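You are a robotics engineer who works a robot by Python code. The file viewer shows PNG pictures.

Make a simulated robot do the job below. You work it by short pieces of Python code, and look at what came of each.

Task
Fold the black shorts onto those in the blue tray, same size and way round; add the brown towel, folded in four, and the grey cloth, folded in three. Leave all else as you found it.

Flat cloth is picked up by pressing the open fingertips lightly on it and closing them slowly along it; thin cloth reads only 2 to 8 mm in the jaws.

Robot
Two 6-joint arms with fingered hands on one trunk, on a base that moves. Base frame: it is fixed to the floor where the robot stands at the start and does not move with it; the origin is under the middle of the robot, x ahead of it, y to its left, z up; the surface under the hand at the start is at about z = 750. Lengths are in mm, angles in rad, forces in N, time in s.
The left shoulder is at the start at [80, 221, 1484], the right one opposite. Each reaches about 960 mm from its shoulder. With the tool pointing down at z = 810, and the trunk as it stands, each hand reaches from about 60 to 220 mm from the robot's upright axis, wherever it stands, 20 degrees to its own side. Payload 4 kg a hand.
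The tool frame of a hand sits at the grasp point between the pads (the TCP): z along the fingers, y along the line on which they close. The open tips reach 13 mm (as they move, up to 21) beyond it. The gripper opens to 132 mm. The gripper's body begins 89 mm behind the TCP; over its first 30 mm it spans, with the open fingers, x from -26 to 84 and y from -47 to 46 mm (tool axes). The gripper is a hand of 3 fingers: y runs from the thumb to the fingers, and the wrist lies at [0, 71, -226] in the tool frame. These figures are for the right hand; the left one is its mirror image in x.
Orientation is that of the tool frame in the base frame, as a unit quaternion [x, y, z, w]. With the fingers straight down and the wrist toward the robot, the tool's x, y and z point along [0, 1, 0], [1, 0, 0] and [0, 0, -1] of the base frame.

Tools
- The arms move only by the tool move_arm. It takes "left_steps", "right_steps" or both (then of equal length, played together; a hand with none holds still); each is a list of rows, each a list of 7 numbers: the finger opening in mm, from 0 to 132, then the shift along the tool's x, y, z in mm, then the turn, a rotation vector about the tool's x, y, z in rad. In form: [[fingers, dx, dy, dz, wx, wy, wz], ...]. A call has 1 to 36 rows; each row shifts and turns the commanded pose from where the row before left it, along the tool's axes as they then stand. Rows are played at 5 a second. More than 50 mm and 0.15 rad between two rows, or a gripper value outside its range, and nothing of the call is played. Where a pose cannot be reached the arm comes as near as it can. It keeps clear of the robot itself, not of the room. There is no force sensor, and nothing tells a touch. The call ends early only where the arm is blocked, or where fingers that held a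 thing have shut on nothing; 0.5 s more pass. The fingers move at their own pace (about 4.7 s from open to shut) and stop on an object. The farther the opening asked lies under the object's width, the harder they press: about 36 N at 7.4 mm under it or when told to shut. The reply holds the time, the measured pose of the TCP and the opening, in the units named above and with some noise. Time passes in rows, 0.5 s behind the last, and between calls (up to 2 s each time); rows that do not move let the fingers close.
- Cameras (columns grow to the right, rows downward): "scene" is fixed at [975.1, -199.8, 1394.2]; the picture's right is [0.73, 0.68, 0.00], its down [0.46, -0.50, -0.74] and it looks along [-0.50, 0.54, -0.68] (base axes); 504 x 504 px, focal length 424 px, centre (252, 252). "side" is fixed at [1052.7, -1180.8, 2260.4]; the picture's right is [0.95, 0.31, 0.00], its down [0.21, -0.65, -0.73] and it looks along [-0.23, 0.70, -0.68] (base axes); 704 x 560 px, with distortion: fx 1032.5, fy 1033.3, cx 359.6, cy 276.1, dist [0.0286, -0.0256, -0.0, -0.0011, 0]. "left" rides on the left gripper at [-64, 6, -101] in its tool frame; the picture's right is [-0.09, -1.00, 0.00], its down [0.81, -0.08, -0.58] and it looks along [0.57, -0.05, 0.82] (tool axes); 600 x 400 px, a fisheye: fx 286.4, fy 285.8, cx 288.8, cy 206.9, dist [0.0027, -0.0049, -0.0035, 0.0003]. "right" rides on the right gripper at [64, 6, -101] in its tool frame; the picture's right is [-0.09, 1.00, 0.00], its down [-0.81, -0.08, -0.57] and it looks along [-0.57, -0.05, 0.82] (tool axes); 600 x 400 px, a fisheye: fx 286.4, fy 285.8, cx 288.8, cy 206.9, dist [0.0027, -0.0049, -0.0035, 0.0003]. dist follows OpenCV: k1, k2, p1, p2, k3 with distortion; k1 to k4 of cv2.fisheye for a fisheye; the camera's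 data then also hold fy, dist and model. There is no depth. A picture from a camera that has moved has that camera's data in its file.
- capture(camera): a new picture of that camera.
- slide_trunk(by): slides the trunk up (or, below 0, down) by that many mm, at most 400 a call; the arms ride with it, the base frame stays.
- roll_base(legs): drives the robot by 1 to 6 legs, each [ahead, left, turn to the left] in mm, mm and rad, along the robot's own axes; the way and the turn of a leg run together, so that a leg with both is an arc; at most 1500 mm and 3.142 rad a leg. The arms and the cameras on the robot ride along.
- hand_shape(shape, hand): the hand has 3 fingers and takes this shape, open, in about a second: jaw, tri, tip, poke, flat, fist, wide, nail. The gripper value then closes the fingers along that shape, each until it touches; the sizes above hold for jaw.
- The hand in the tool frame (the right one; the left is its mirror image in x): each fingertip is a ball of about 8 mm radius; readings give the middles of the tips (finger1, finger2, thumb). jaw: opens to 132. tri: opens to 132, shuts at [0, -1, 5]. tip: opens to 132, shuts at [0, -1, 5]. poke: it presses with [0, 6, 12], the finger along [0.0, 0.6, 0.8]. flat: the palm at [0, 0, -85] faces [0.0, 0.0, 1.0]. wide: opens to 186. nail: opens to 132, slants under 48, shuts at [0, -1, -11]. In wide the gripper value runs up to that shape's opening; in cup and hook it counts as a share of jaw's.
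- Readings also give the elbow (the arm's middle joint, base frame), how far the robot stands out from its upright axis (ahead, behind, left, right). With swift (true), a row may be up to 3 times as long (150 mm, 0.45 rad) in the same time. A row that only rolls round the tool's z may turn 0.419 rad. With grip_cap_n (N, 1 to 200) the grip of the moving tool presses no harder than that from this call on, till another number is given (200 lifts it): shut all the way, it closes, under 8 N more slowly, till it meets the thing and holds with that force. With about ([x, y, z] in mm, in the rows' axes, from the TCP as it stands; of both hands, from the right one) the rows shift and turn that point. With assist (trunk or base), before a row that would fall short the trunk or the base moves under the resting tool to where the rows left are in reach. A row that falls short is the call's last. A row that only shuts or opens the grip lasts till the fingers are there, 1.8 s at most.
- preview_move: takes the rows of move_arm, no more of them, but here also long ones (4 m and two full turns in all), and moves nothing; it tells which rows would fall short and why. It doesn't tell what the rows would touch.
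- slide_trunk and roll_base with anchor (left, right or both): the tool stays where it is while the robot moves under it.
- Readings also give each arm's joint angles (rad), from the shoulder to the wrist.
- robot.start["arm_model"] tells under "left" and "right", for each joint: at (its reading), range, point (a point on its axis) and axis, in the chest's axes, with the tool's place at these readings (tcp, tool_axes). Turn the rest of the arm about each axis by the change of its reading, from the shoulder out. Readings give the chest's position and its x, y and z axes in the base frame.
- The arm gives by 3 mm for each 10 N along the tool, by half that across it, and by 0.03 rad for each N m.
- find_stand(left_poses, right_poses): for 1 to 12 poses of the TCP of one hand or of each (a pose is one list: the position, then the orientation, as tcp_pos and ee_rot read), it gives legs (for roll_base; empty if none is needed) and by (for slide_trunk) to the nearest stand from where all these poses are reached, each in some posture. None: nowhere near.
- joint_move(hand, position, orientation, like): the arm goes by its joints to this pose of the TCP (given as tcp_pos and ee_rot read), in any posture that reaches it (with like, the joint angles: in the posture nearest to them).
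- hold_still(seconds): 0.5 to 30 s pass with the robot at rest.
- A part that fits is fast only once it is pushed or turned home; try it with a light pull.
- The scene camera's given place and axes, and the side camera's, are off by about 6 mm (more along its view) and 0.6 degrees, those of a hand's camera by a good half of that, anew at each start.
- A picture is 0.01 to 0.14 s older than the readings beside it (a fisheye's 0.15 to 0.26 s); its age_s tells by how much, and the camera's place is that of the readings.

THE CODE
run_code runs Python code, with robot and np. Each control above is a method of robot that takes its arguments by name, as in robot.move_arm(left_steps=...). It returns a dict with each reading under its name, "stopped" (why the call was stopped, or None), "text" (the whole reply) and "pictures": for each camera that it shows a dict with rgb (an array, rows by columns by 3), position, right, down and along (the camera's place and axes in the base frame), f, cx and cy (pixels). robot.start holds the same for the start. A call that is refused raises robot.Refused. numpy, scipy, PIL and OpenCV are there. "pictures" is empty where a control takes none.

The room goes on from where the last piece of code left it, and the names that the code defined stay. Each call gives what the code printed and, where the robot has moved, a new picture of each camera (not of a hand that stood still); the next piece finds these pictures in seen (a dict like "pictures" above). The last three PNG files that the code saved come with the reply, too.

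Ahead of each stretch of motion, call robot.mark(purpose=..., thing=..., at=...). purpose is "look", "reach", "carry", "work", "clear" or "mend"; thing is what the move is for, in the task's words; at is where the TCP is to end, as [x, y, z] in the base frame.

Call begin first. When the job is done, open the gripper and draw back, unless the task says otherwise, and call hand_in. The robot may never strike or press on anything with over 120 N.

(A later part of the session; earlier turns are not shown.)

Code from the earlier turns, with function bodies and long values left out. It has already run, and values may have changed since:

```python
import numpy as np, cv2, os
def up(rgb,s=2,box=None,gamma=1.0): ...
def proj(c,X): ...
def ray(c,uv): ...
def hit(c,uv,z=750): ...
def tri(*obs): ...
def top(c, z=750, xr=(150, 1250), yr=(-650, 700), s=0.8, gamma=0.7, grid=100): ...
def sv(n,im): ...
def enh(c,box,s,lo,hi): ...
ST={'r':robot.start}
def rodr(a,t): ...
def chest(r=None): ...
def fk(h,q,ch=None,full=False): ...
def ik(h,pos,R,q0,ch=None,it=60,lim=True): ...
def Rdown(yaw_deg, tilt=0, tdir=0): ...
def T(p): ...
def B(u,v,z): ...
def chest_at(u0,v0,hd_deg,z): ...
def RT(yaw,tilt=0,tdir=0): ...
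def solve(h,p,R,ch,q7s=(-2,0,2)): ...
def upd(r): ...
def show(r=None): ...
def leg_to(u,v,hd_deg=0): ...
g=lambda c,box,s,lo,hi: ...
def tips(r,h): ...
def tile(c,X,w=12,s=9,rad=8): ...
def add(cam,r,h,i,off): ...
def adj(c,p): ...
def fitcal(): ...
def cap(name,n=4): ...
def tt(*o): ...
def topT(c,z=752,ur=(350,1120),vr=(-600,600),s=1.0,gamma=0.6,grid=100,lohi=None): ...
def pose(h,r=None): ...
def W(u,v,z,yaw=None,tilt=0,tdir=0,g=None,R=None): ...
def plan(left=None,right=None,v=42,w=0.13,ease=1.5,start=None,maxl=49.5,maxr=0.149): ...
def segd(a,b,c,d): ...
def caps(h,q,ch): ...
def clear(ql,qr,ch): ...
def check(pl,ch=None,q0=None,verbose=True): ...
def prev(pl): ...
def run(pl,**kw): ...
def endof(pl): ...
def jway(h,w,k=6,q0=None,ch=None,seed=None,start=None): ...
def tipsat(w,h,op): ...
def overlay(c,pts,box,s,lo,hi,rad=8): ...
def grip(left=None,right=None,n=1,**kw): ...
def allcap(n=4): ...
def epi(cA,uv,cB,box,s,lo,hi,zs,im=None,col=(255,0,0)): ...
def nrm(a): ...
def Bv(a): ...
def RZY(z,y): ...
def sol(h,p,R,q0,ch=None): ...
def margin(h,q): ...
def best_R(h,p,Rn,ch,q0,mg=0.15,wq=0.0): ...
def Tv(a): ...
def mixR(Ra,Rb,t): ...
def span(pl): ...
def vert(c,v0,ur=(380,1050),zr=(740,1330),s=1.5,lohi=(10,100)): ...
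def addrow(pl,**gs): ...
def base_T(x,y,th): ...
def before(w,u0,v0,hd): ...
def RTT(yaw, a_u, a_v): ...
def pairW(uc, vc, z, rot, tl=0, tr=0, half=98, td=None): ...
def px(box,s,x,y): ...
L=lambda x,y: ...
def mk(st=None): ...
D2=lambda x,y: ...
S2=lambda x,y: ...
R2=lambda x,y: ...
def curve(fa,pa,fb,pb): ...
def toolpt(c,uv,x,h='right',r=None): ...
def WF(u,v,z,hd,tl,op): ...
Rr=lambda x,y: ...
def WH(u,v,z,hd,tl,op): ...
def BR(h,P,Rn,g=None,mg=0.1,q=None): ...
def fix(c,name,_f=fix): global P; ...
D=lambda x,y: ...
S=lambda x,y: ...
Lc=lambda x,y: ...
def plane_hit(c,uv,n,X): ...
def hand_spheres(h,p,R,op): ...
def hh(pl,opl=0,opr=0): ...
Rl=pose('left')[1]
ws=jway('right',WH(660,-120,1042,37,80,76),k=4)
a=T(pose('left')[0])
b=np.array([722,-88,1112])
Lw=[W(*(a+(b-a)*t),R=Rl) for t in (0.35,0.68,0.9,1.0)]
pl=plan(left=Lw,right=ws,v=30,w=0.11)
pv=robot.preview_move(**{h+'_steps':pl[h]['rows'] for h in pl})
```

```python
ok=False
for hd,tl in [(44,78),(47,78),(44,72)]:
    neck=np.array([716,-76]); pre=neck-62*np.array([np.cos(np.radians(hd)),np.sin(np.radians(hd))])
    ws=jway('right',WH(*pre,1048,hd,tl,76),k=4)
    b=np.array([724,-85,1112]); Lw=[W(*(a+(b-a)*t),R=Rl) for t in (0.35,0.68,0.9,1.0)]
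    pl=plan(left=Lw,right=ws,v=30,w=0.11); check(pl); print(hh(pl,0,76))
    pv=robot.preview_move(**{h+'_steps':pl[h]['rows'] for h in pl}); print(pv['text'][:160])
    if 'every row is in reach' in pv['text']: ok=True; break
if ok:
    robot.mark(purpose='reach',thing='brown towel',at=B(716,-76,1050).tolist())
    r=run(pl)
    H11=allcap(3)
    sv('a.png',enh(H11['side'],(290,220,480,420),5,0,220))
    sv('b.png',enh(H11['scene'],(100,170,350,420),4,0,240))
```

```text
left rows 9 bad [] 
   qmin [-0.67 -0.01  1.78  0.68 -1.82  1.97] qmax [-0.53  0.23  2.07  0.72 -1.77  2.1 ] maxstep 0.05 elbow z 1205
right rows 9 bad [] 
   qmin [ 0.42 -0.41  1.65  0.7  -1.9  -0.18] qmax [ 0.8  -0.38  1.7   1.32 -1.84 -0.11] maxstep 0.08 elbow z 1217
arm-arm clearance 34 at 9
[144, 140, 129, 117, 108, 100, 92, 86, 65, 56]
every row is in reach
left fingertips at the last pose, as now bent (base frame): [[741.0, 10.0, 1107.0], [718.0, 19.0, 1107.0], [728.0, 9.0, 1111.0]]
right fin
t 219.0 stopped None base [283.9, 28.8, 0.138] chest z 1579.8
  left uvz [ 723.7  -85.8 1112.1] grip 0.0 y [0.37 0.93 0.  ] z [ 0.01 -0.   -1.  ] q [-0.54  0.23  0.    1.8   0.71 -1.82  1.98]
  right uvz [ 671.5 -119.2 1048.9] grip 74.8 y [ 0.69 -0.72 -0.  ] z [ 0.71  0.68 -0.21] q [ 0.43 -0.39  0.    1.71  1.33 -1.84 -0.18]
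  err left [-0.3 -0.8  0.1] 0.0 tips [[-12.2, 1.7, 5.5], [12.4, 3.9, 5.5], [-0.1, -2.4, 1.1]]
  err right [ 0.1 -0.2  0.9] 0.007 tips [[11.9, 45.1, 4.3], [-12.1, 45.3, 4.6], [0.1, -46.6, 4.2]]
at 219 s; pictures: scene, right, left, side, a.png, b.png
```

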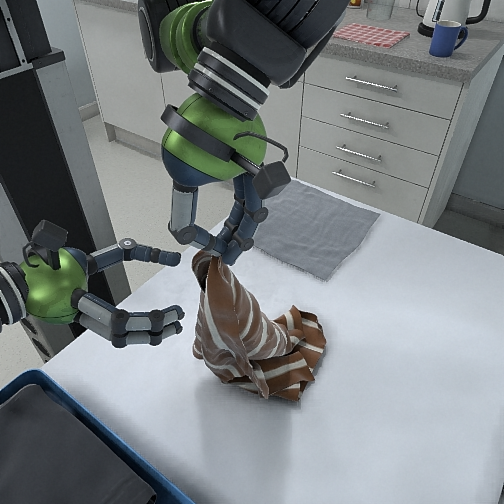

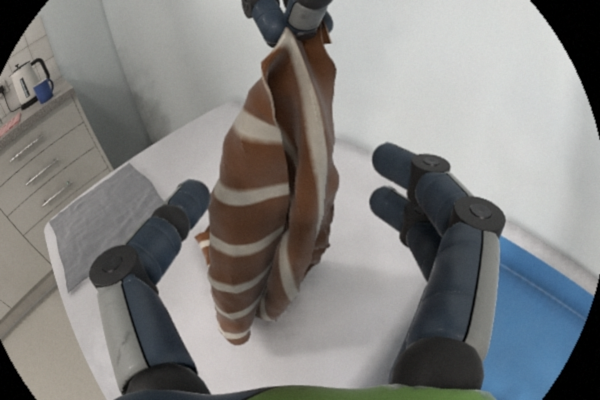

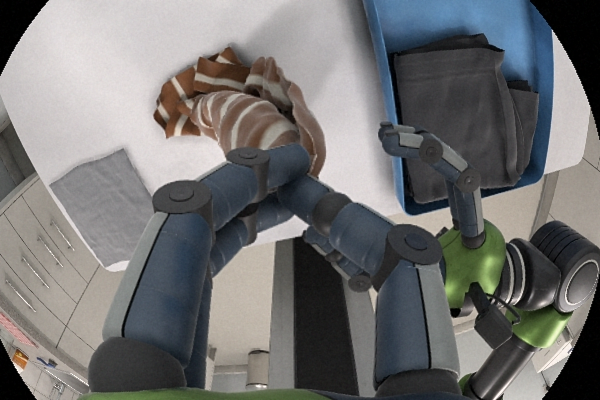

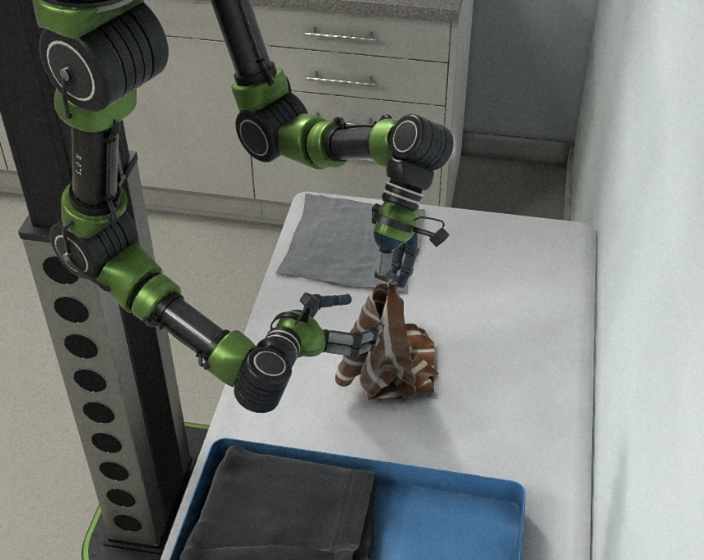

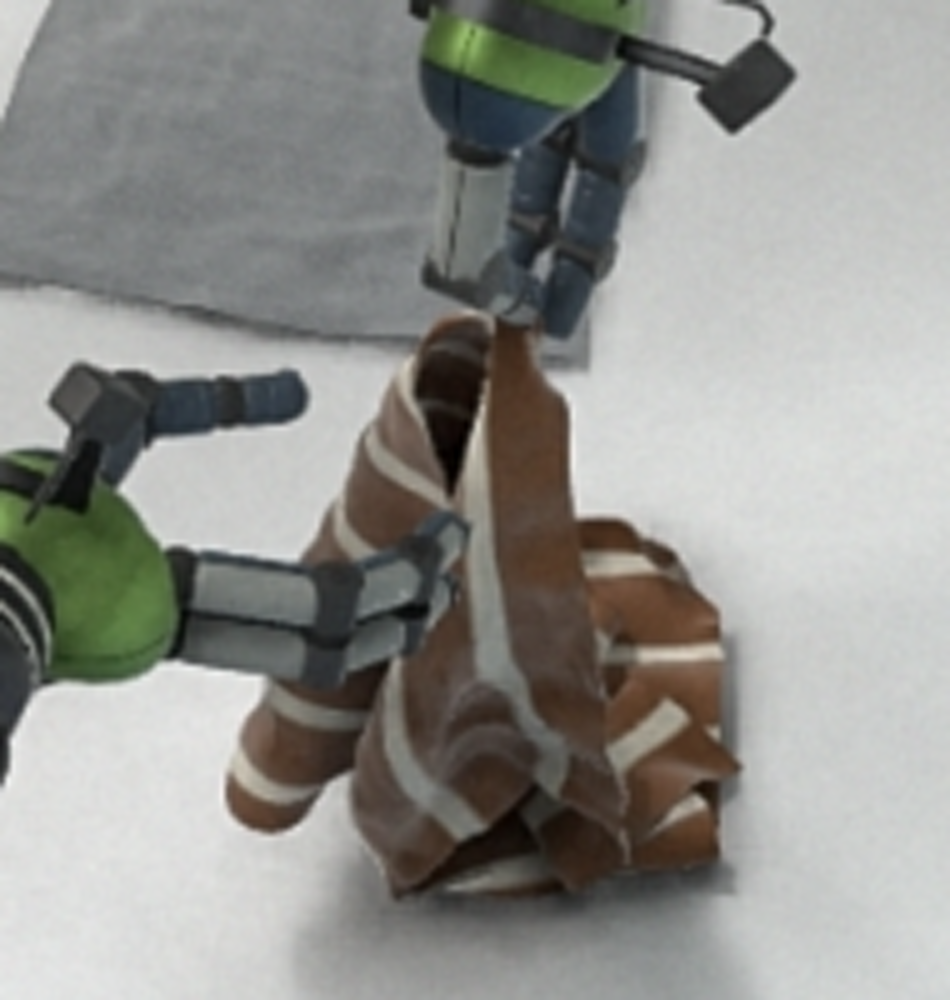

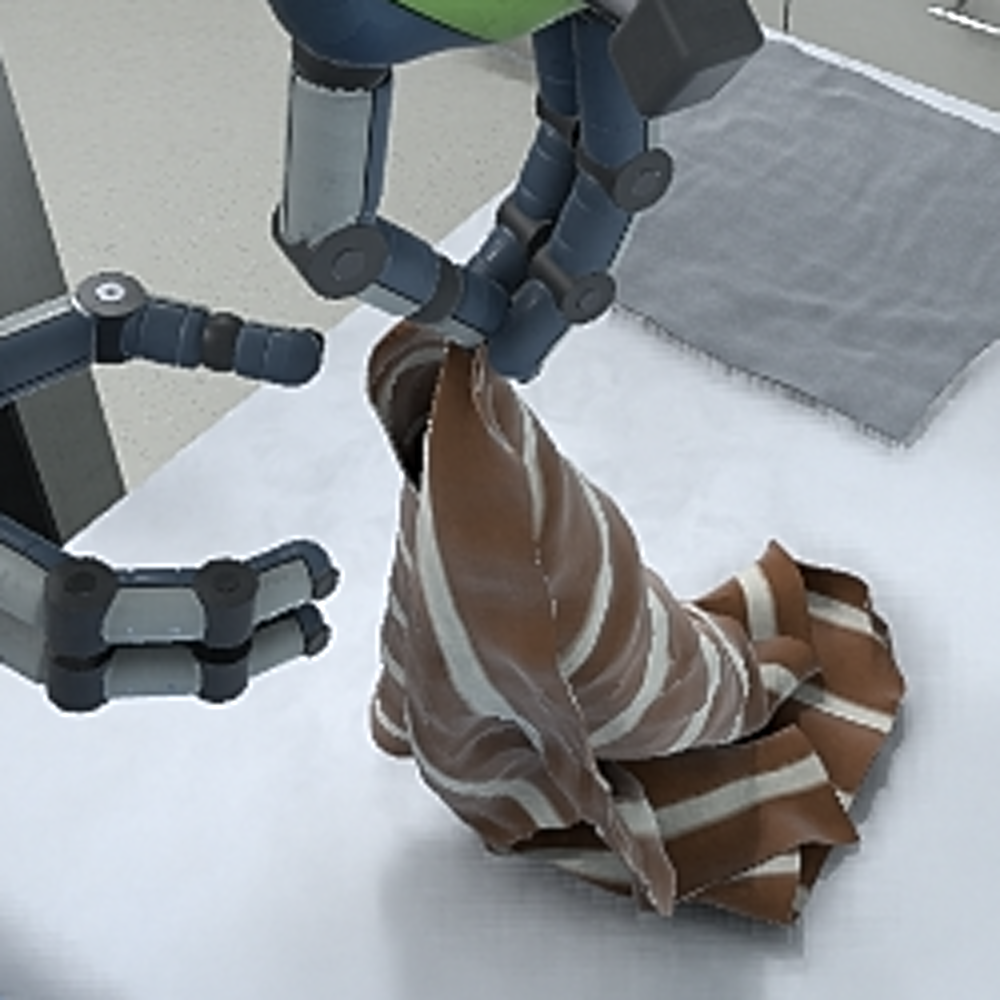

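```python
pl=plan(right=[WH(713,-81,1057,45,79,66)],v=22)
check(pl); print(hh(pl,0,70))
pv=robot.preview_move(right_steps=pl['right']['rows']); print(pv['text'][:160])
if 'every row is in reach' in pv['text']:
    r=run(pl)
    r=grip(right=0,n=2)
    H12=allcap(3)
    sv('a.png',enh(H12['right'],(130,0,470,300),3,0,170))
    sv('b.png',enh(H12['scene'],(100,170,350,420),4,0,240))
```

```text
right rows 5 bad [] 
   qmin [ 0.21 -0.38  1.66  1.33 -1.83 -0.18] qmax [ 0.42 -0.31  1.7   1.4  -1.67 -0.11] maxstep 0.06 elbow z 1210
arm-arm clearance 1 at 5
[54, 51, 41, 35, 28, 23]
every row is in reach
right fingertips at the last pose, as now bent (base frame): [[757.0, -6.0, 1068.0], [755.0, -10.0, 1044.0], [682.0, 47.0, 1056.0]]
t 220.5 stopped None base [283.9, 28.8, 0.138] chest z 1579.8
  left uvz [ 723.5  -85.8 1112.1] grip 0.0 y [0.37 0.93 0.  ] z [ 0.01 -0.   -1.  ] q [-0.54  0.23  0.    1.8   0.71 -1.82  1.98]
  right uvz [ 713.3  -81.  1057.2] grip 65.8 y [ 0.71 -0.7  -0.  ] z [ 0.69  0.7  -0.19] q [ 0.22 -0.31  0.    1.66  1.4  -1.68 -0.11]
  err right [0.3 0.  0.2] 0.007 tips [[11.7, 41.7, 4.9], [-11.6, 41.1, 5.2], [0.1, -42.2, 3.8]]
t 223.9 stopped None base [283.9, 28.8, 0.138] chest z 1579.8
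  left uvz [ 723.4  -85.3 1111.2] grip 0.0 y [0.37 0.93 0.  ] z [ 0.  0. -1.] q [-0.54  0.22  0.    1.8   0.71 -1.82  1.98]
  right uvz [ 713.3  -81.5 1057.6] grip 0.0 y [ 0.71 -0.7  -0.  ] z [ 0.69  0.7  -0.19] q [ 0.22 -0.31  0.    1.66  1.4  -1.69 -0.11]
  tips [[[11.7, 7.5, 5.7], [-12.0, 6.4, 5.9], [0.2, -6.9, 4.1]]]
at 224 s; pictures: scene, right, side, a.png, b.png
```

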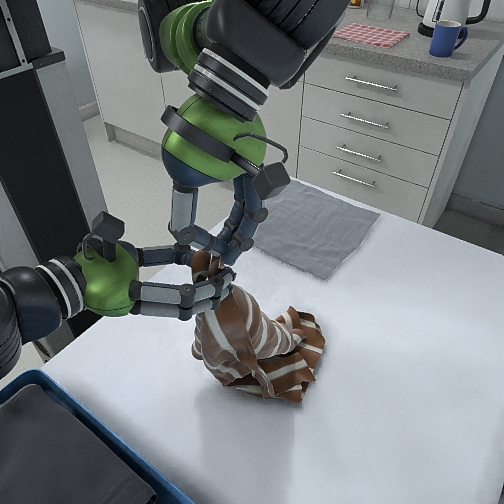

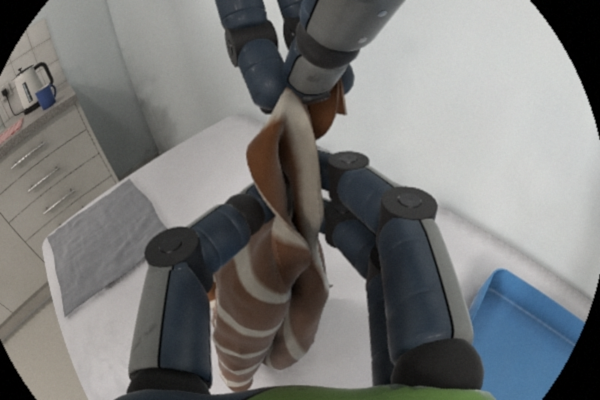

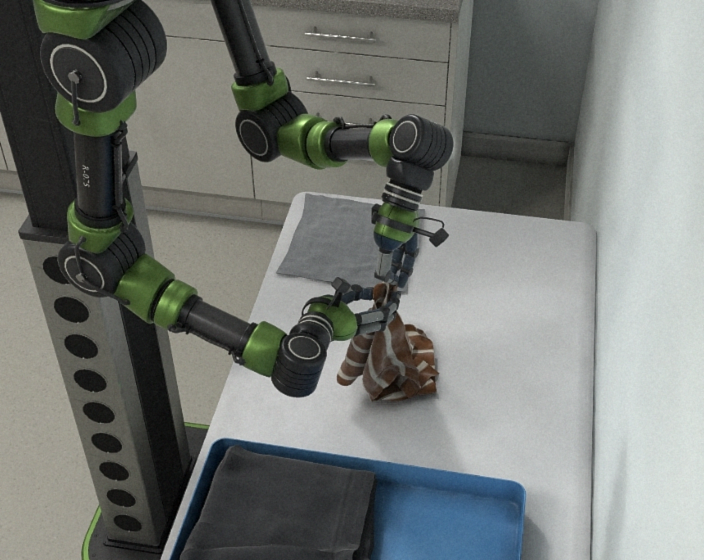

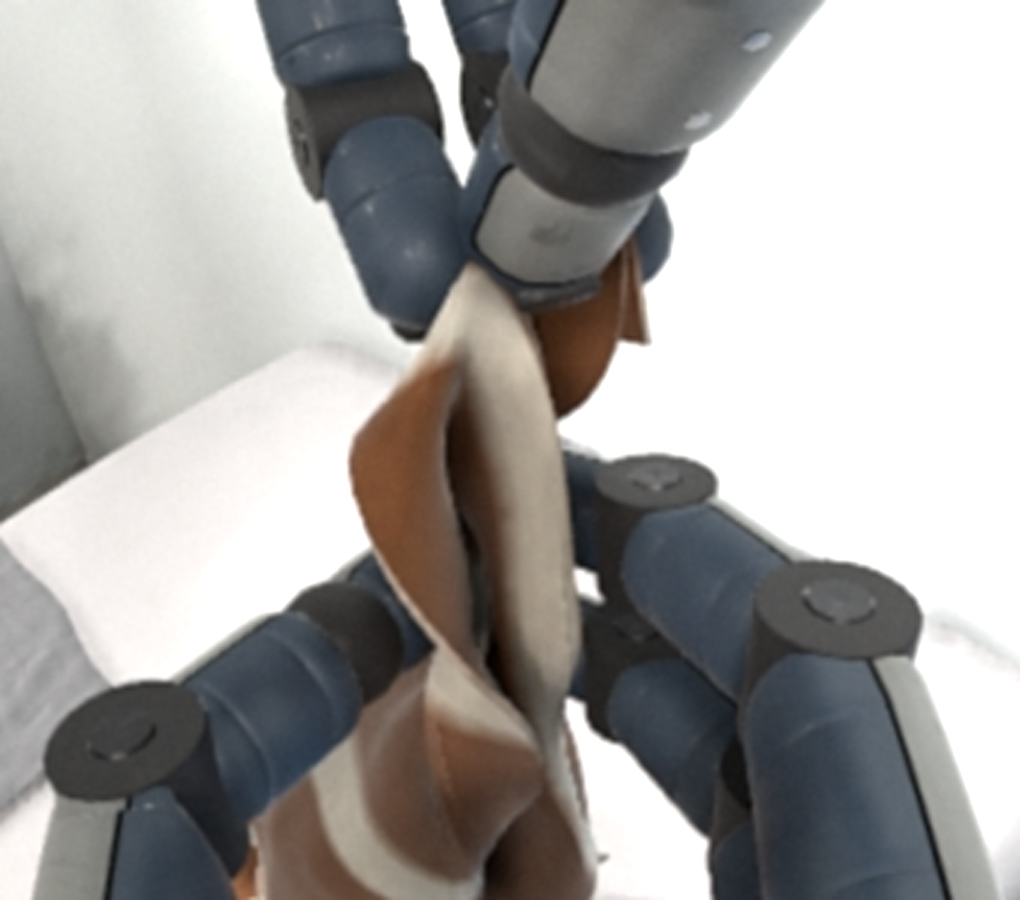

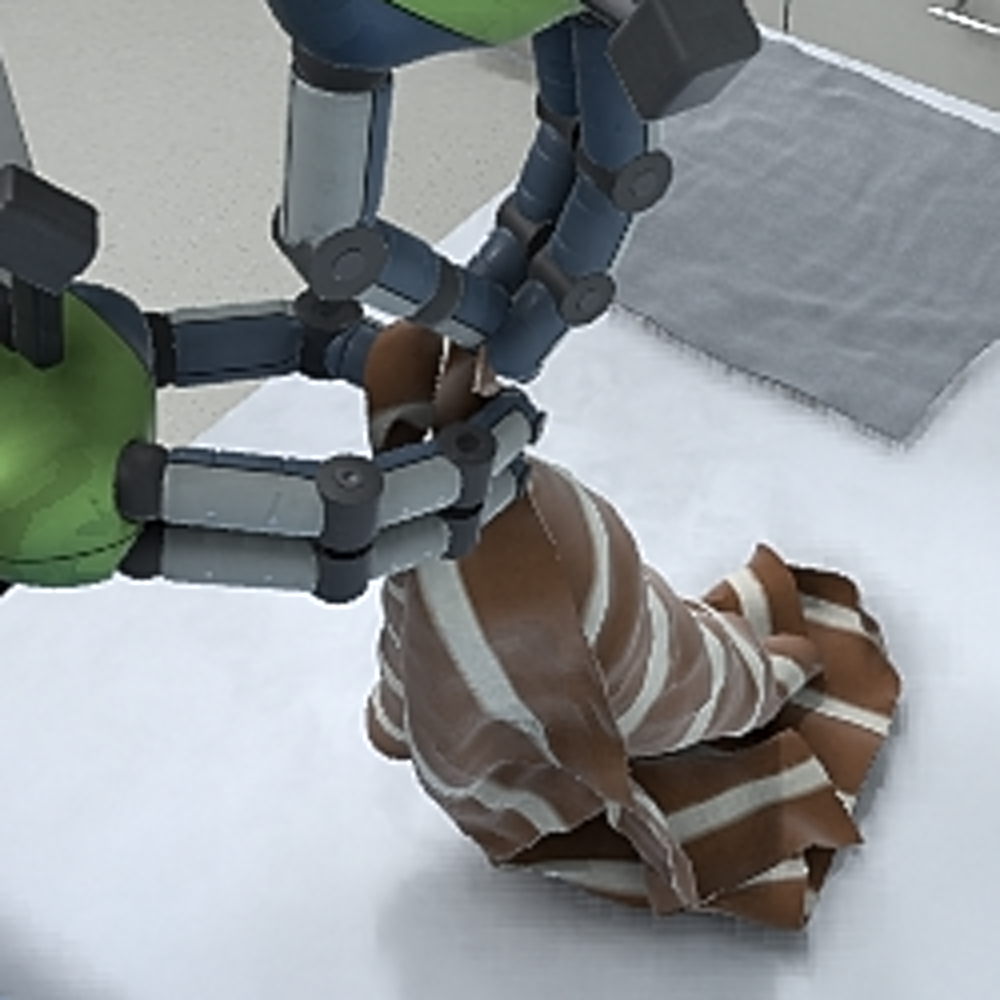

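```python
pl=plan(left=[W(728,-62,1130,72,g=30),W(735,50,1075,84),W(735,135,950,95),W(730,152,850,100)],v=[25,45,45,35])
pl['left']['rows']=[[16,0,0,0,0,0,0]]+pl['left']['rows']; pl['left']['P']=np.vstack([pl['left']['P'][:1],pl['left']['P']]); pl['left']['R']=np.concatenate([pl['left']['R'][:1],pl['left']['R']])
check(pl); print(hh(pl,30,0))
print('pinch pose',sol('left',*W(730,152,763,100)[:2],ST['r']['left_joint angles']))
pv=robot.preview_move(left_steps=pl['left']['rows']); print(pv['text'][:160])
if 'every row is in reach' in pv['text']:
    robot.mark(purpose='reach',thing='brown towel',at=B(730,152,765).tolist())
    r=run(pl)
    H13=allcap(4)
    sv('a.png',enh(H13['left'],(130,20,470,300),3,0,200))
    sv('b.png',enh(H13['scene'],(200,230,360,420),5,0,240))
    sv('c.png',enh(H13['side'],(340,250,470,410),6,0,220))
```

```text
left rows 14 bad [] 
   qmin [-0.53 -0.04  1.3   0.7  -1.85  1.49] qmax [ 0.04  0.23  1.91  0.73 -1.28  2.03] maxstep 0.11 elbow z 1204
arm-arm clearance -3 at 0
[15, 15, 22, 38, 39, 55, 72, 86, 104, 128, 149, 159, 171, 185, 189]
pinch pose [ 0.04228217  0.16130283  0.          0.79388965  0.83713194 -1.03557236
  1.2284889 ]
every row is in reach
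left fingertips at the last pose, as now bent (base frame): [[714.0, 253.0, 845.0], [690.0, 248.0, 845.0], [704.0, 245.0, 850.0]]
t 228.2 stopped None base [283.9, 28.8, 0.138] chest z 1579.8
  left uvz [729.7 152.2 850.1] grip 29.5 y [-0.17  0.99  0.  ] z [-0.  0. -1.] q [ 0.04 -0.01  0.    1.31  0.73 -1.28  1.5 ]
  right uvz [ 713.3  -80.4 1057.1] grip 0.0 y [ 0.71 -0.7  -0.  ] z [ 0.69  0.7  -0.19] q [ 0.22 -0.31  0.    1.66  1.4  -1.69 -0.11]
  err left [-0.3  0.2  0.1] 0.007 tips [[-11.8, 23.2, 5.4], [11.4, 22.7, 5.5], [-0.5, -24.5, 4.8]]
at 228 s; pictures: scene, left, side, a.png, b.png, c.png
```

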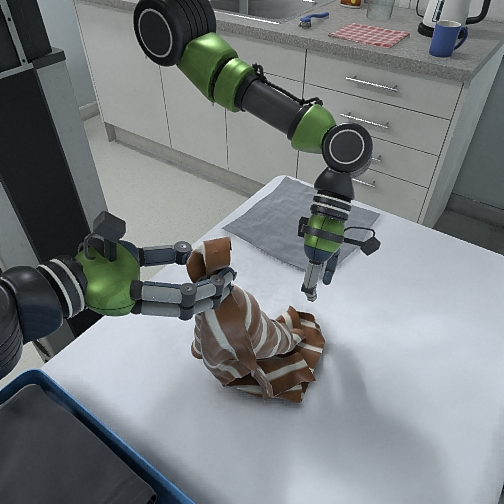

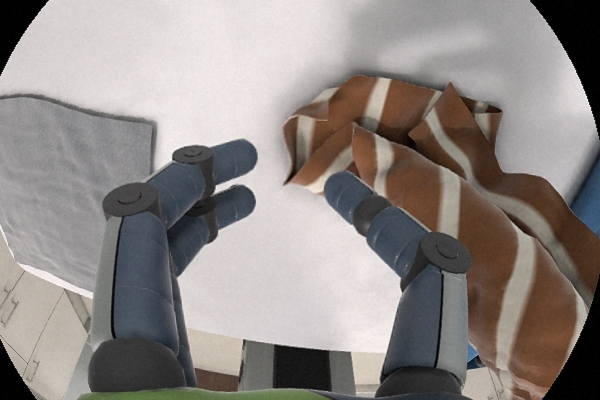

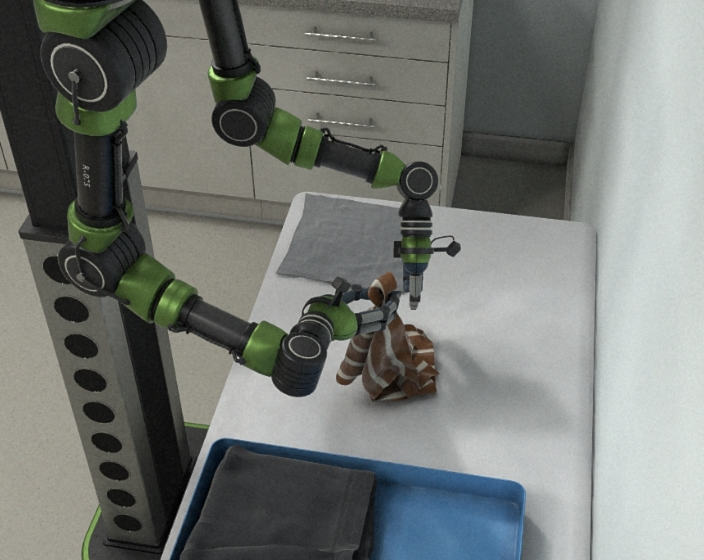

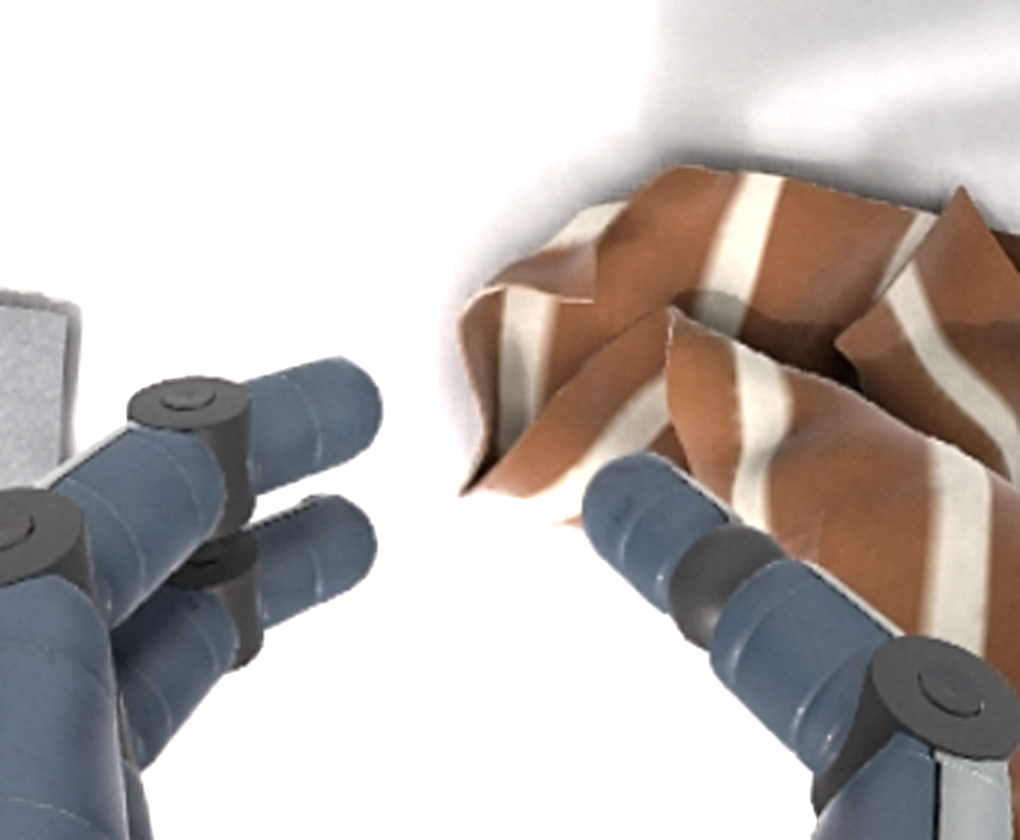

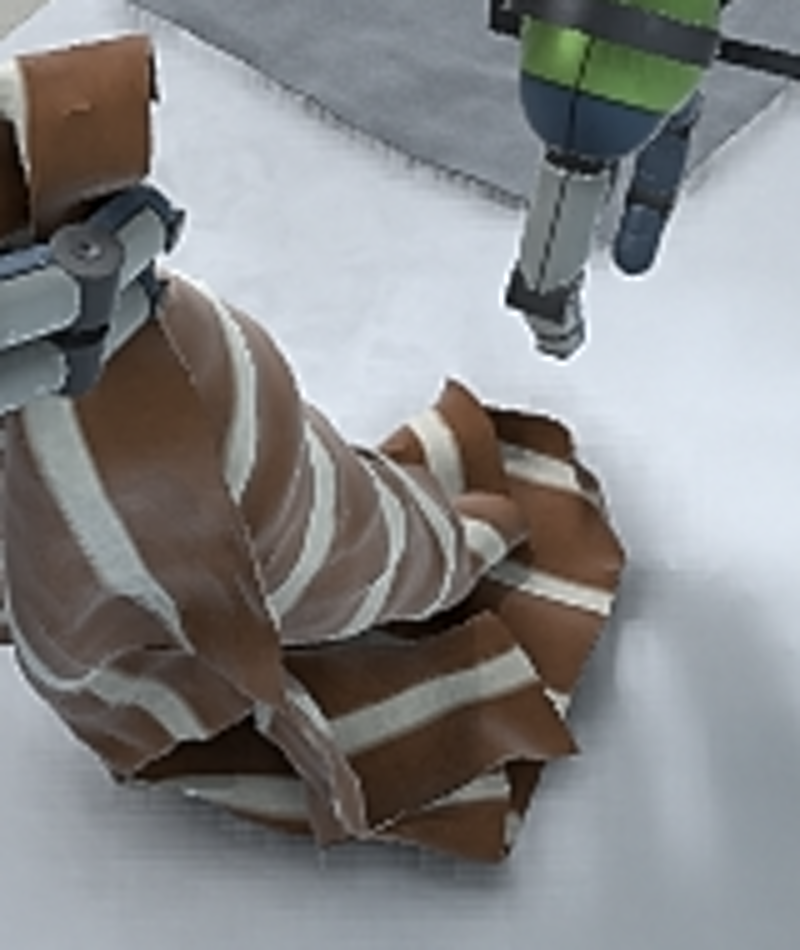

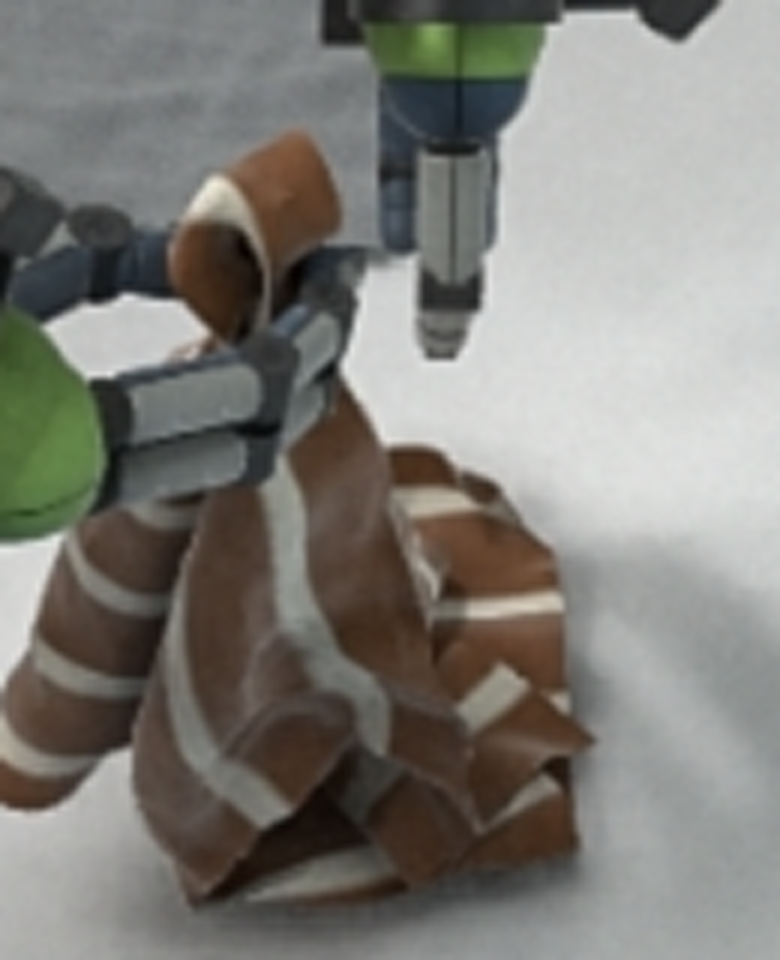

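```python
Lc=lambda x,y:(H13['left'],px((130,20),3,x,y)); S=lambda x,y:(H13['scene'],px((200,230),5,x,y)); D=lambda x,y:(H13['side'],px((340,250),6,x,y))
print('ear tip',tt(Lc(593,302),S(572,450),D(465,485)))
print('long edge bend',tt(Lc(462,320),S(552,415),D(440,450)))
print('short bend',tt(Lc(685,166),S(626,555),D(555,552)))
print('s6',tt(Lc(765,175),S(611,602),D(563,600)))
print('cone end',tt(Lc(672,312),S(528,535)))
sv('c.png',topT(H13['left'],757,(660,820),(40,200),5,0.9,20))
wl=W(742,143,765,62,g=34)
sv('a.png',overlay(H13['left'],tipsat(wl,'left',34),(230,50,420,210),5,0,220))
sv('b.png',overlay(H13['scene'],tipsat(wl,'left',34),(270,290,345,365),10,0,240))
```

```text
ear tip (array([744.4, 132.8, 778.7]), array([1.2, 4.1, 3.5]))
long edge bend (array([729.3, 155.8, 767. ]), array([1.1, 4.4, 3.6]))
short bend (array([777.1, 119.1, 762.1]), array([0.5, 0.5, 0.7]))
s6 (array([781.8, 100.2, 759.6]), array([0.1, 0.4, 0.3]))
cone end (array([743. , 109.1, 758.8]), array([0.2, 0.2]))
at 228 s; pictures: c.png, a.png, b.png
```

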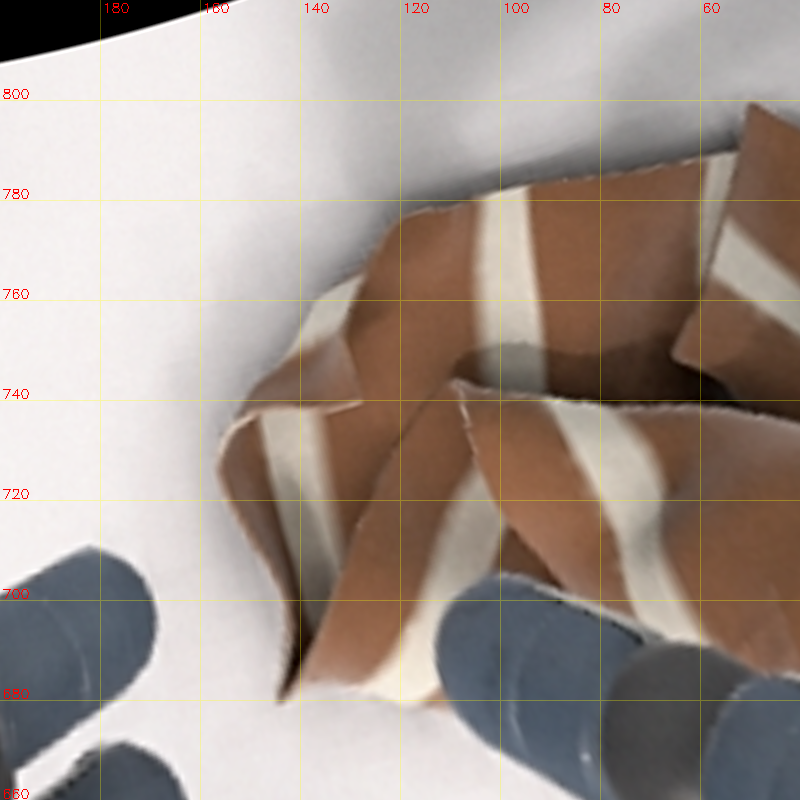

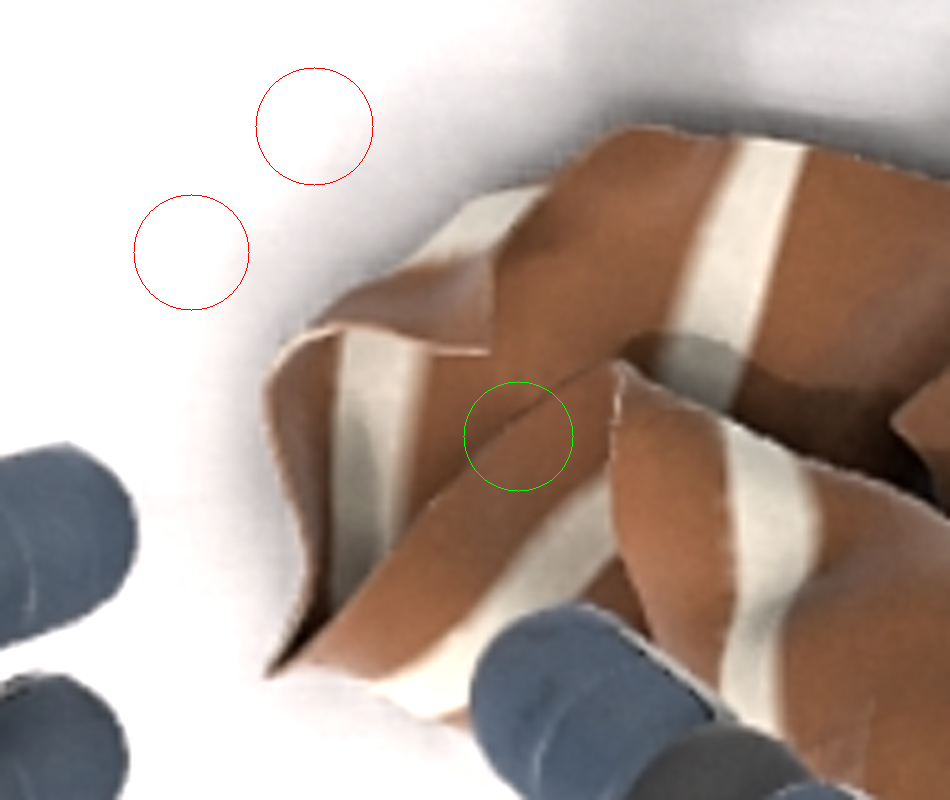

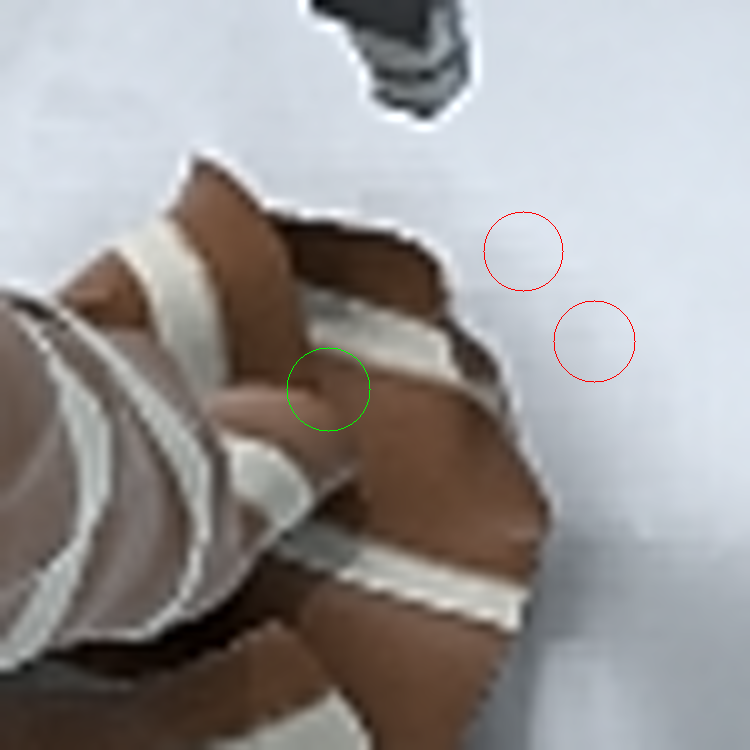

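```python
wl=W(741.5,150.5,765,52,g=22)
pl=plan(left=[W(737,149,805,54,g=22),wl],v=[25,16],w=0.13)
check(pl)
pv=robot.preview_move(left_steps=pl['left']['rows']); print(pv['text'][:160])
if 'every row is in reach' in pv['text']:
    r=run(pl)
    H14=allcap(4)
    sv('a.png',enh(H14['left'],(170,60,450,280),3.6,0,200))
    sv('b.png',enh(H14['scene'],(260,270,350,370),9,0,240))
```

```text
left rows 11 bad [(11, 6, np.float64(0.0))] 
   qmin [-0.   -0.    0.25  0.55 -1.53  0.6 ] qmax [ 0.04  0.51  1.29  0.73 -1.28  1.49] maxstep 0.36 elbow z 1205
arm-arm clearance 179 at 1
every row is in reach
left fingertips at the last pose, as now bent (base frame): [[737.0, 262.0, 760.0], [716.0, 274.0, 760.0], [703.0, 227.0, 761.0]]
t 231.1 stopped None base [283.9, 28.8, 0.138] chest z 1580.3
  left uvz [741.4 150.4 766.9] grip 22.6 y [ 0.61  0.79 -0.  ] z [ 0. -0. -1.] q [-0.    0.53  0.    0.19  0.57 -1.24  0.58]
  right uvz [ 712.7  -80.3 1057.2] grip 0.0 y [ 0.71 -0.7  -0.  ] z [ 0.69  0.7  -0.19] q [ 0.22 -0.31  0.    1.66  1.4  -1.69 -0.11]
  err left [-0.1 -0.1  1.9] 0.009 tips [[-11.1, 18.9, 4.5], [11.9, 19.4, 4.7], [0.7, -19.5, 3.9]]
at 231 s; pictures: scene, left, side, a.png, b.png
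```

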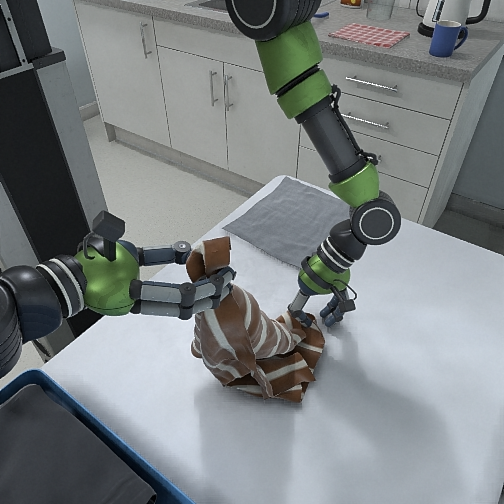

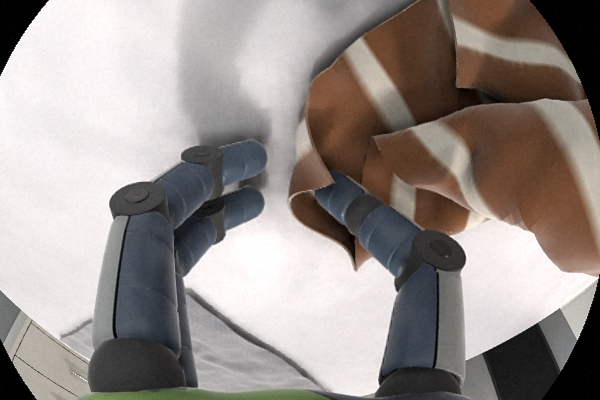

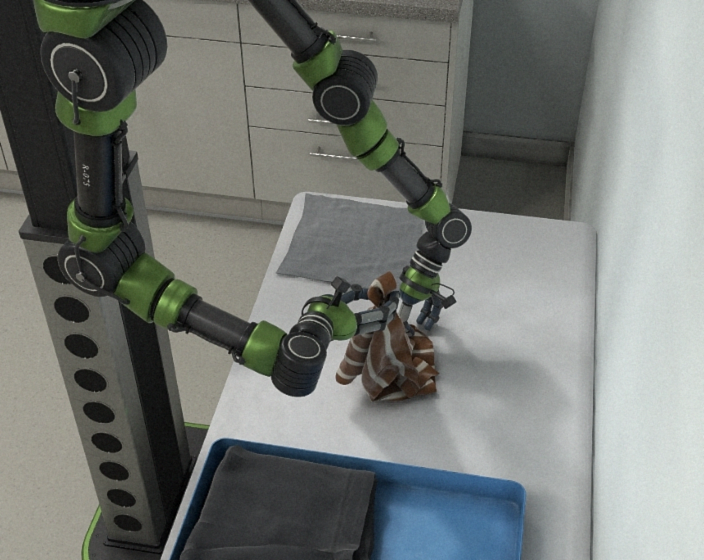

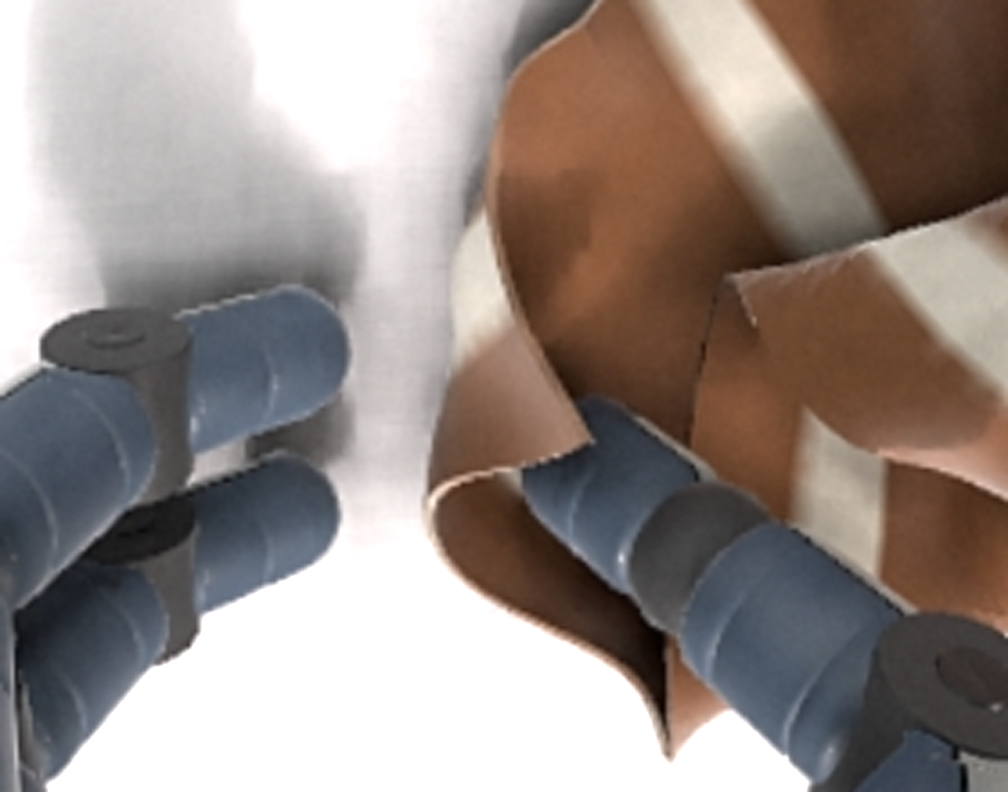

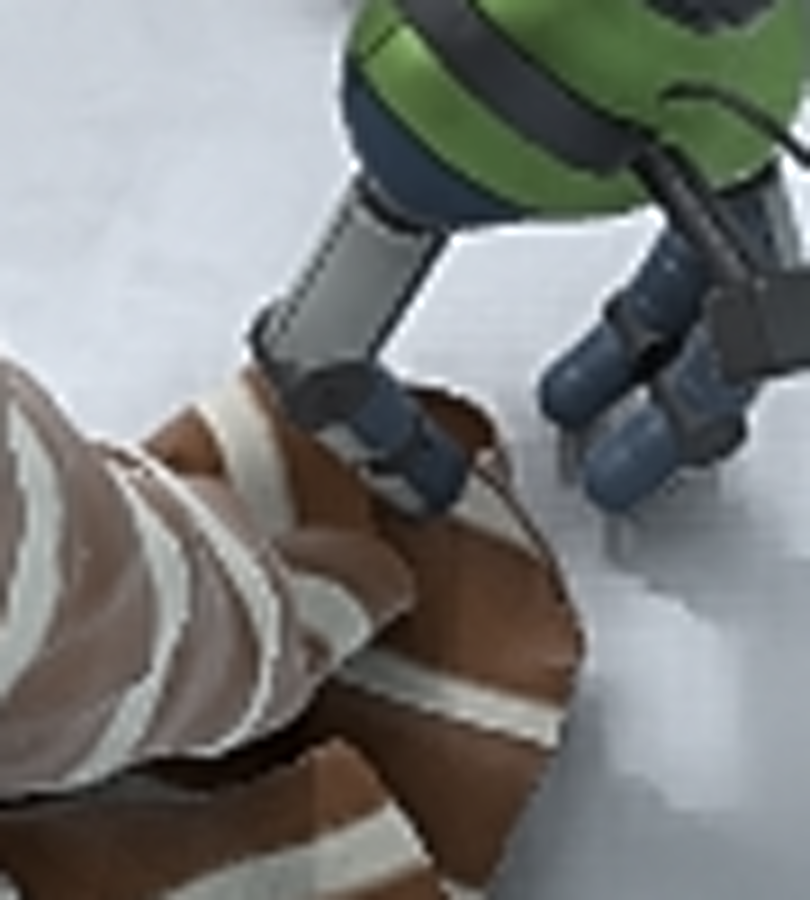

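```python
r=grip(left=0)
Lw=[W(738,165,830,58),W(745,215,950,80),W(755,255,1060,92,6,0),W(760,270,1115,96,10,0)]
Rw=[WH(714,-90,1062,44,78,0),WH(722,-125,1078,41,73,0),WH(730,-155,1092,38,69,0),WH(734,-165,1100,37,68,0)]
pl=plan(left=Lw,right=Rw,v=[22,40,40,30],ease=2)
check(pl); span(pl)
pv=robot.preview_move(**{h+'_steps':pl[h]['rows'] for h in pl}); print(pv['text'][:200])
sv('a.png',enh(cap('left',3),(170,60,450,280),3.6,0,200))
```

```text
t 233.1 stopped None base [283.9, 28.8, 0.138] chest z 1580.3
  left uvz [741.6 150.3 766.7] grip 0.0 y [ 0.61  0.79 -0.  ] z [ 0. -0. -1.] q [-0.    0.53  0.    0.19  0.57 -1.25  0.58]
  right uvz [ 713.2  -80.5 1057.1] grip 0.0 y [ 0.71 -0.7  -0.  ] z [ 0.69  0.7  -0.19] q [ 0.22 -0.31  0.    1.66  1.4  -1.69 -0.11]
  tips [[[-12.0, 2.8, 4.9], [11.8, 1.2, 3.7], [0.1, -5.2, 3.3]]]
left rows 14 bad [(0, 3, np.float64(0.0)), (2, 1081, np.float64(1.76)), (3, 1217, np.float64(1.74)), (4, 1048, np.float64(1.83)), (5, 1141, np.float64(1.6)), (6, 1010, np.float64(1.8))] 
   qmin [ 0.    0.54  0.03  0.58 -2.01 -3.  ] qmax [ 0.49  2.16  0.18  1.88 -1.19  0.58] maxstep 3.58 elbow z 1278
right rows 14 bad [] 
   qmin [ 0.21 -0.32  1.65  1.28 -1.81 -0.11] qmax [ 0.43 -0.29  1.9   1.4  -1.67  0.22] maxstep 0.04 elbow z 1210
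arm-arm clearance 197 at 0
span [372, 370, 363, 354, 347, 343, 346, 355, 367, 381, 398, 413, 426, 434, 436]
every row is in reach
left fingertips at the last pose, as now bent (base frame): [[728.0, 373.0, 1113.0], [706.0, 366.0, 1110.0], [718.0, 363.0, 1113.0]]
right fingertips at the last pose, as now ben
at 233 s; pictures: scene, left, side, a.png
```

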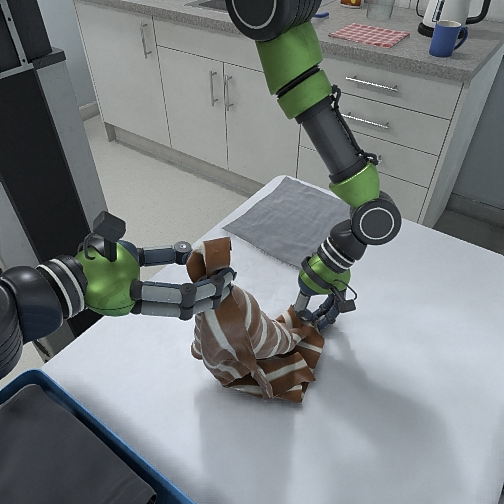

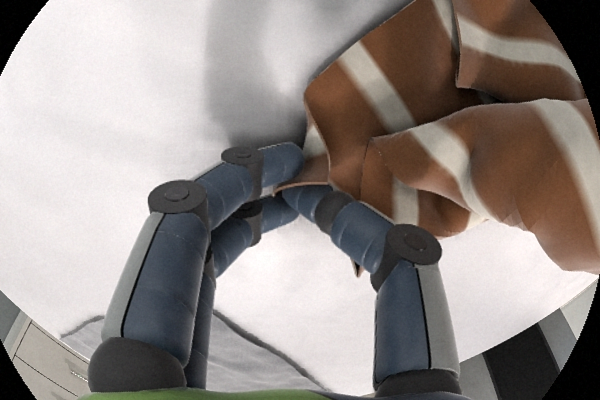

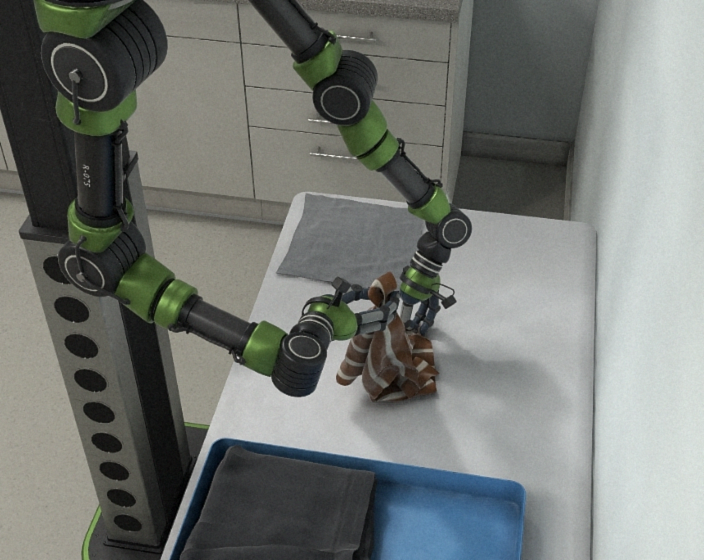

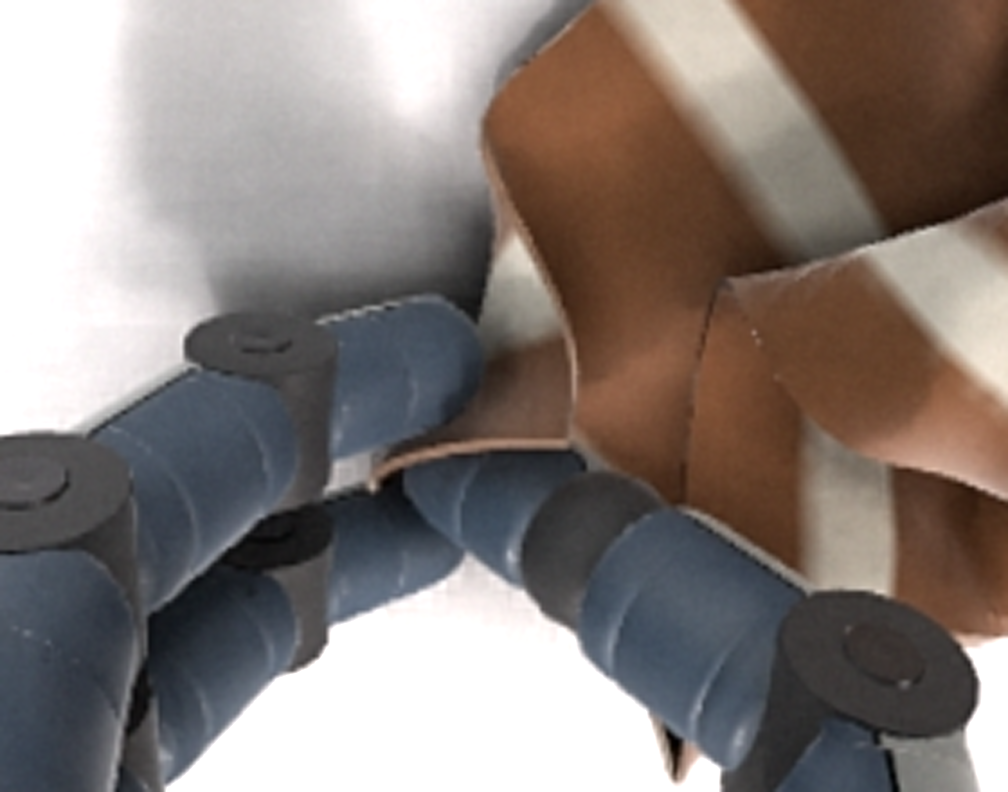

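```python
robot.mark(purpose='work',thing='brown towel',at=B(760,270,1115).tolist())
r=run(pl)
for i in range(3): c=cap('side',3)
H15=allcap(2)
sv('a.png',enh(H15['side'],(320,130,520,420),3.5,0,220))
sv('b.png',enh(H15['scene'],(60,60,460,460),2.5,0,240))
```

```text
t 236.4 stopped None base [283.9, 28.8, 0.138] chest z 1579.9
  left uvz [ 759.5  269.  1116. ] grip 0.0 y [-0.1   1.   -0.02] z [ 0.18  0.   -0.98] q [ 0.36  0.04  0.    2.03  0.81 -1.97  1.61]
  right uvz [ 734.2 -164.7 1099.7] grip 0.0 y [ 0.6 -0.8  0. ] z [ 0.74  0.56 -0.37] q [ 0.44 -0.3   0.    1.9   1.28 -1.82  0.21]
  err left [-0.5 -1.   1. ] 0.007 tips [[-12.0, 2.8, 4.9], [12.1, 0.0, 3.8], [0.3, -4.0, 2.0]]
  err right [ 0.2  0.3 -0.3] 0.007 tips [[12.3, 7.1, 5.9], [-12.0, 6.4, 5.9], [0.2, -6.9, 4.1]]
at 237 s; pictures: scene, right, left, side, a.png, b.png
```

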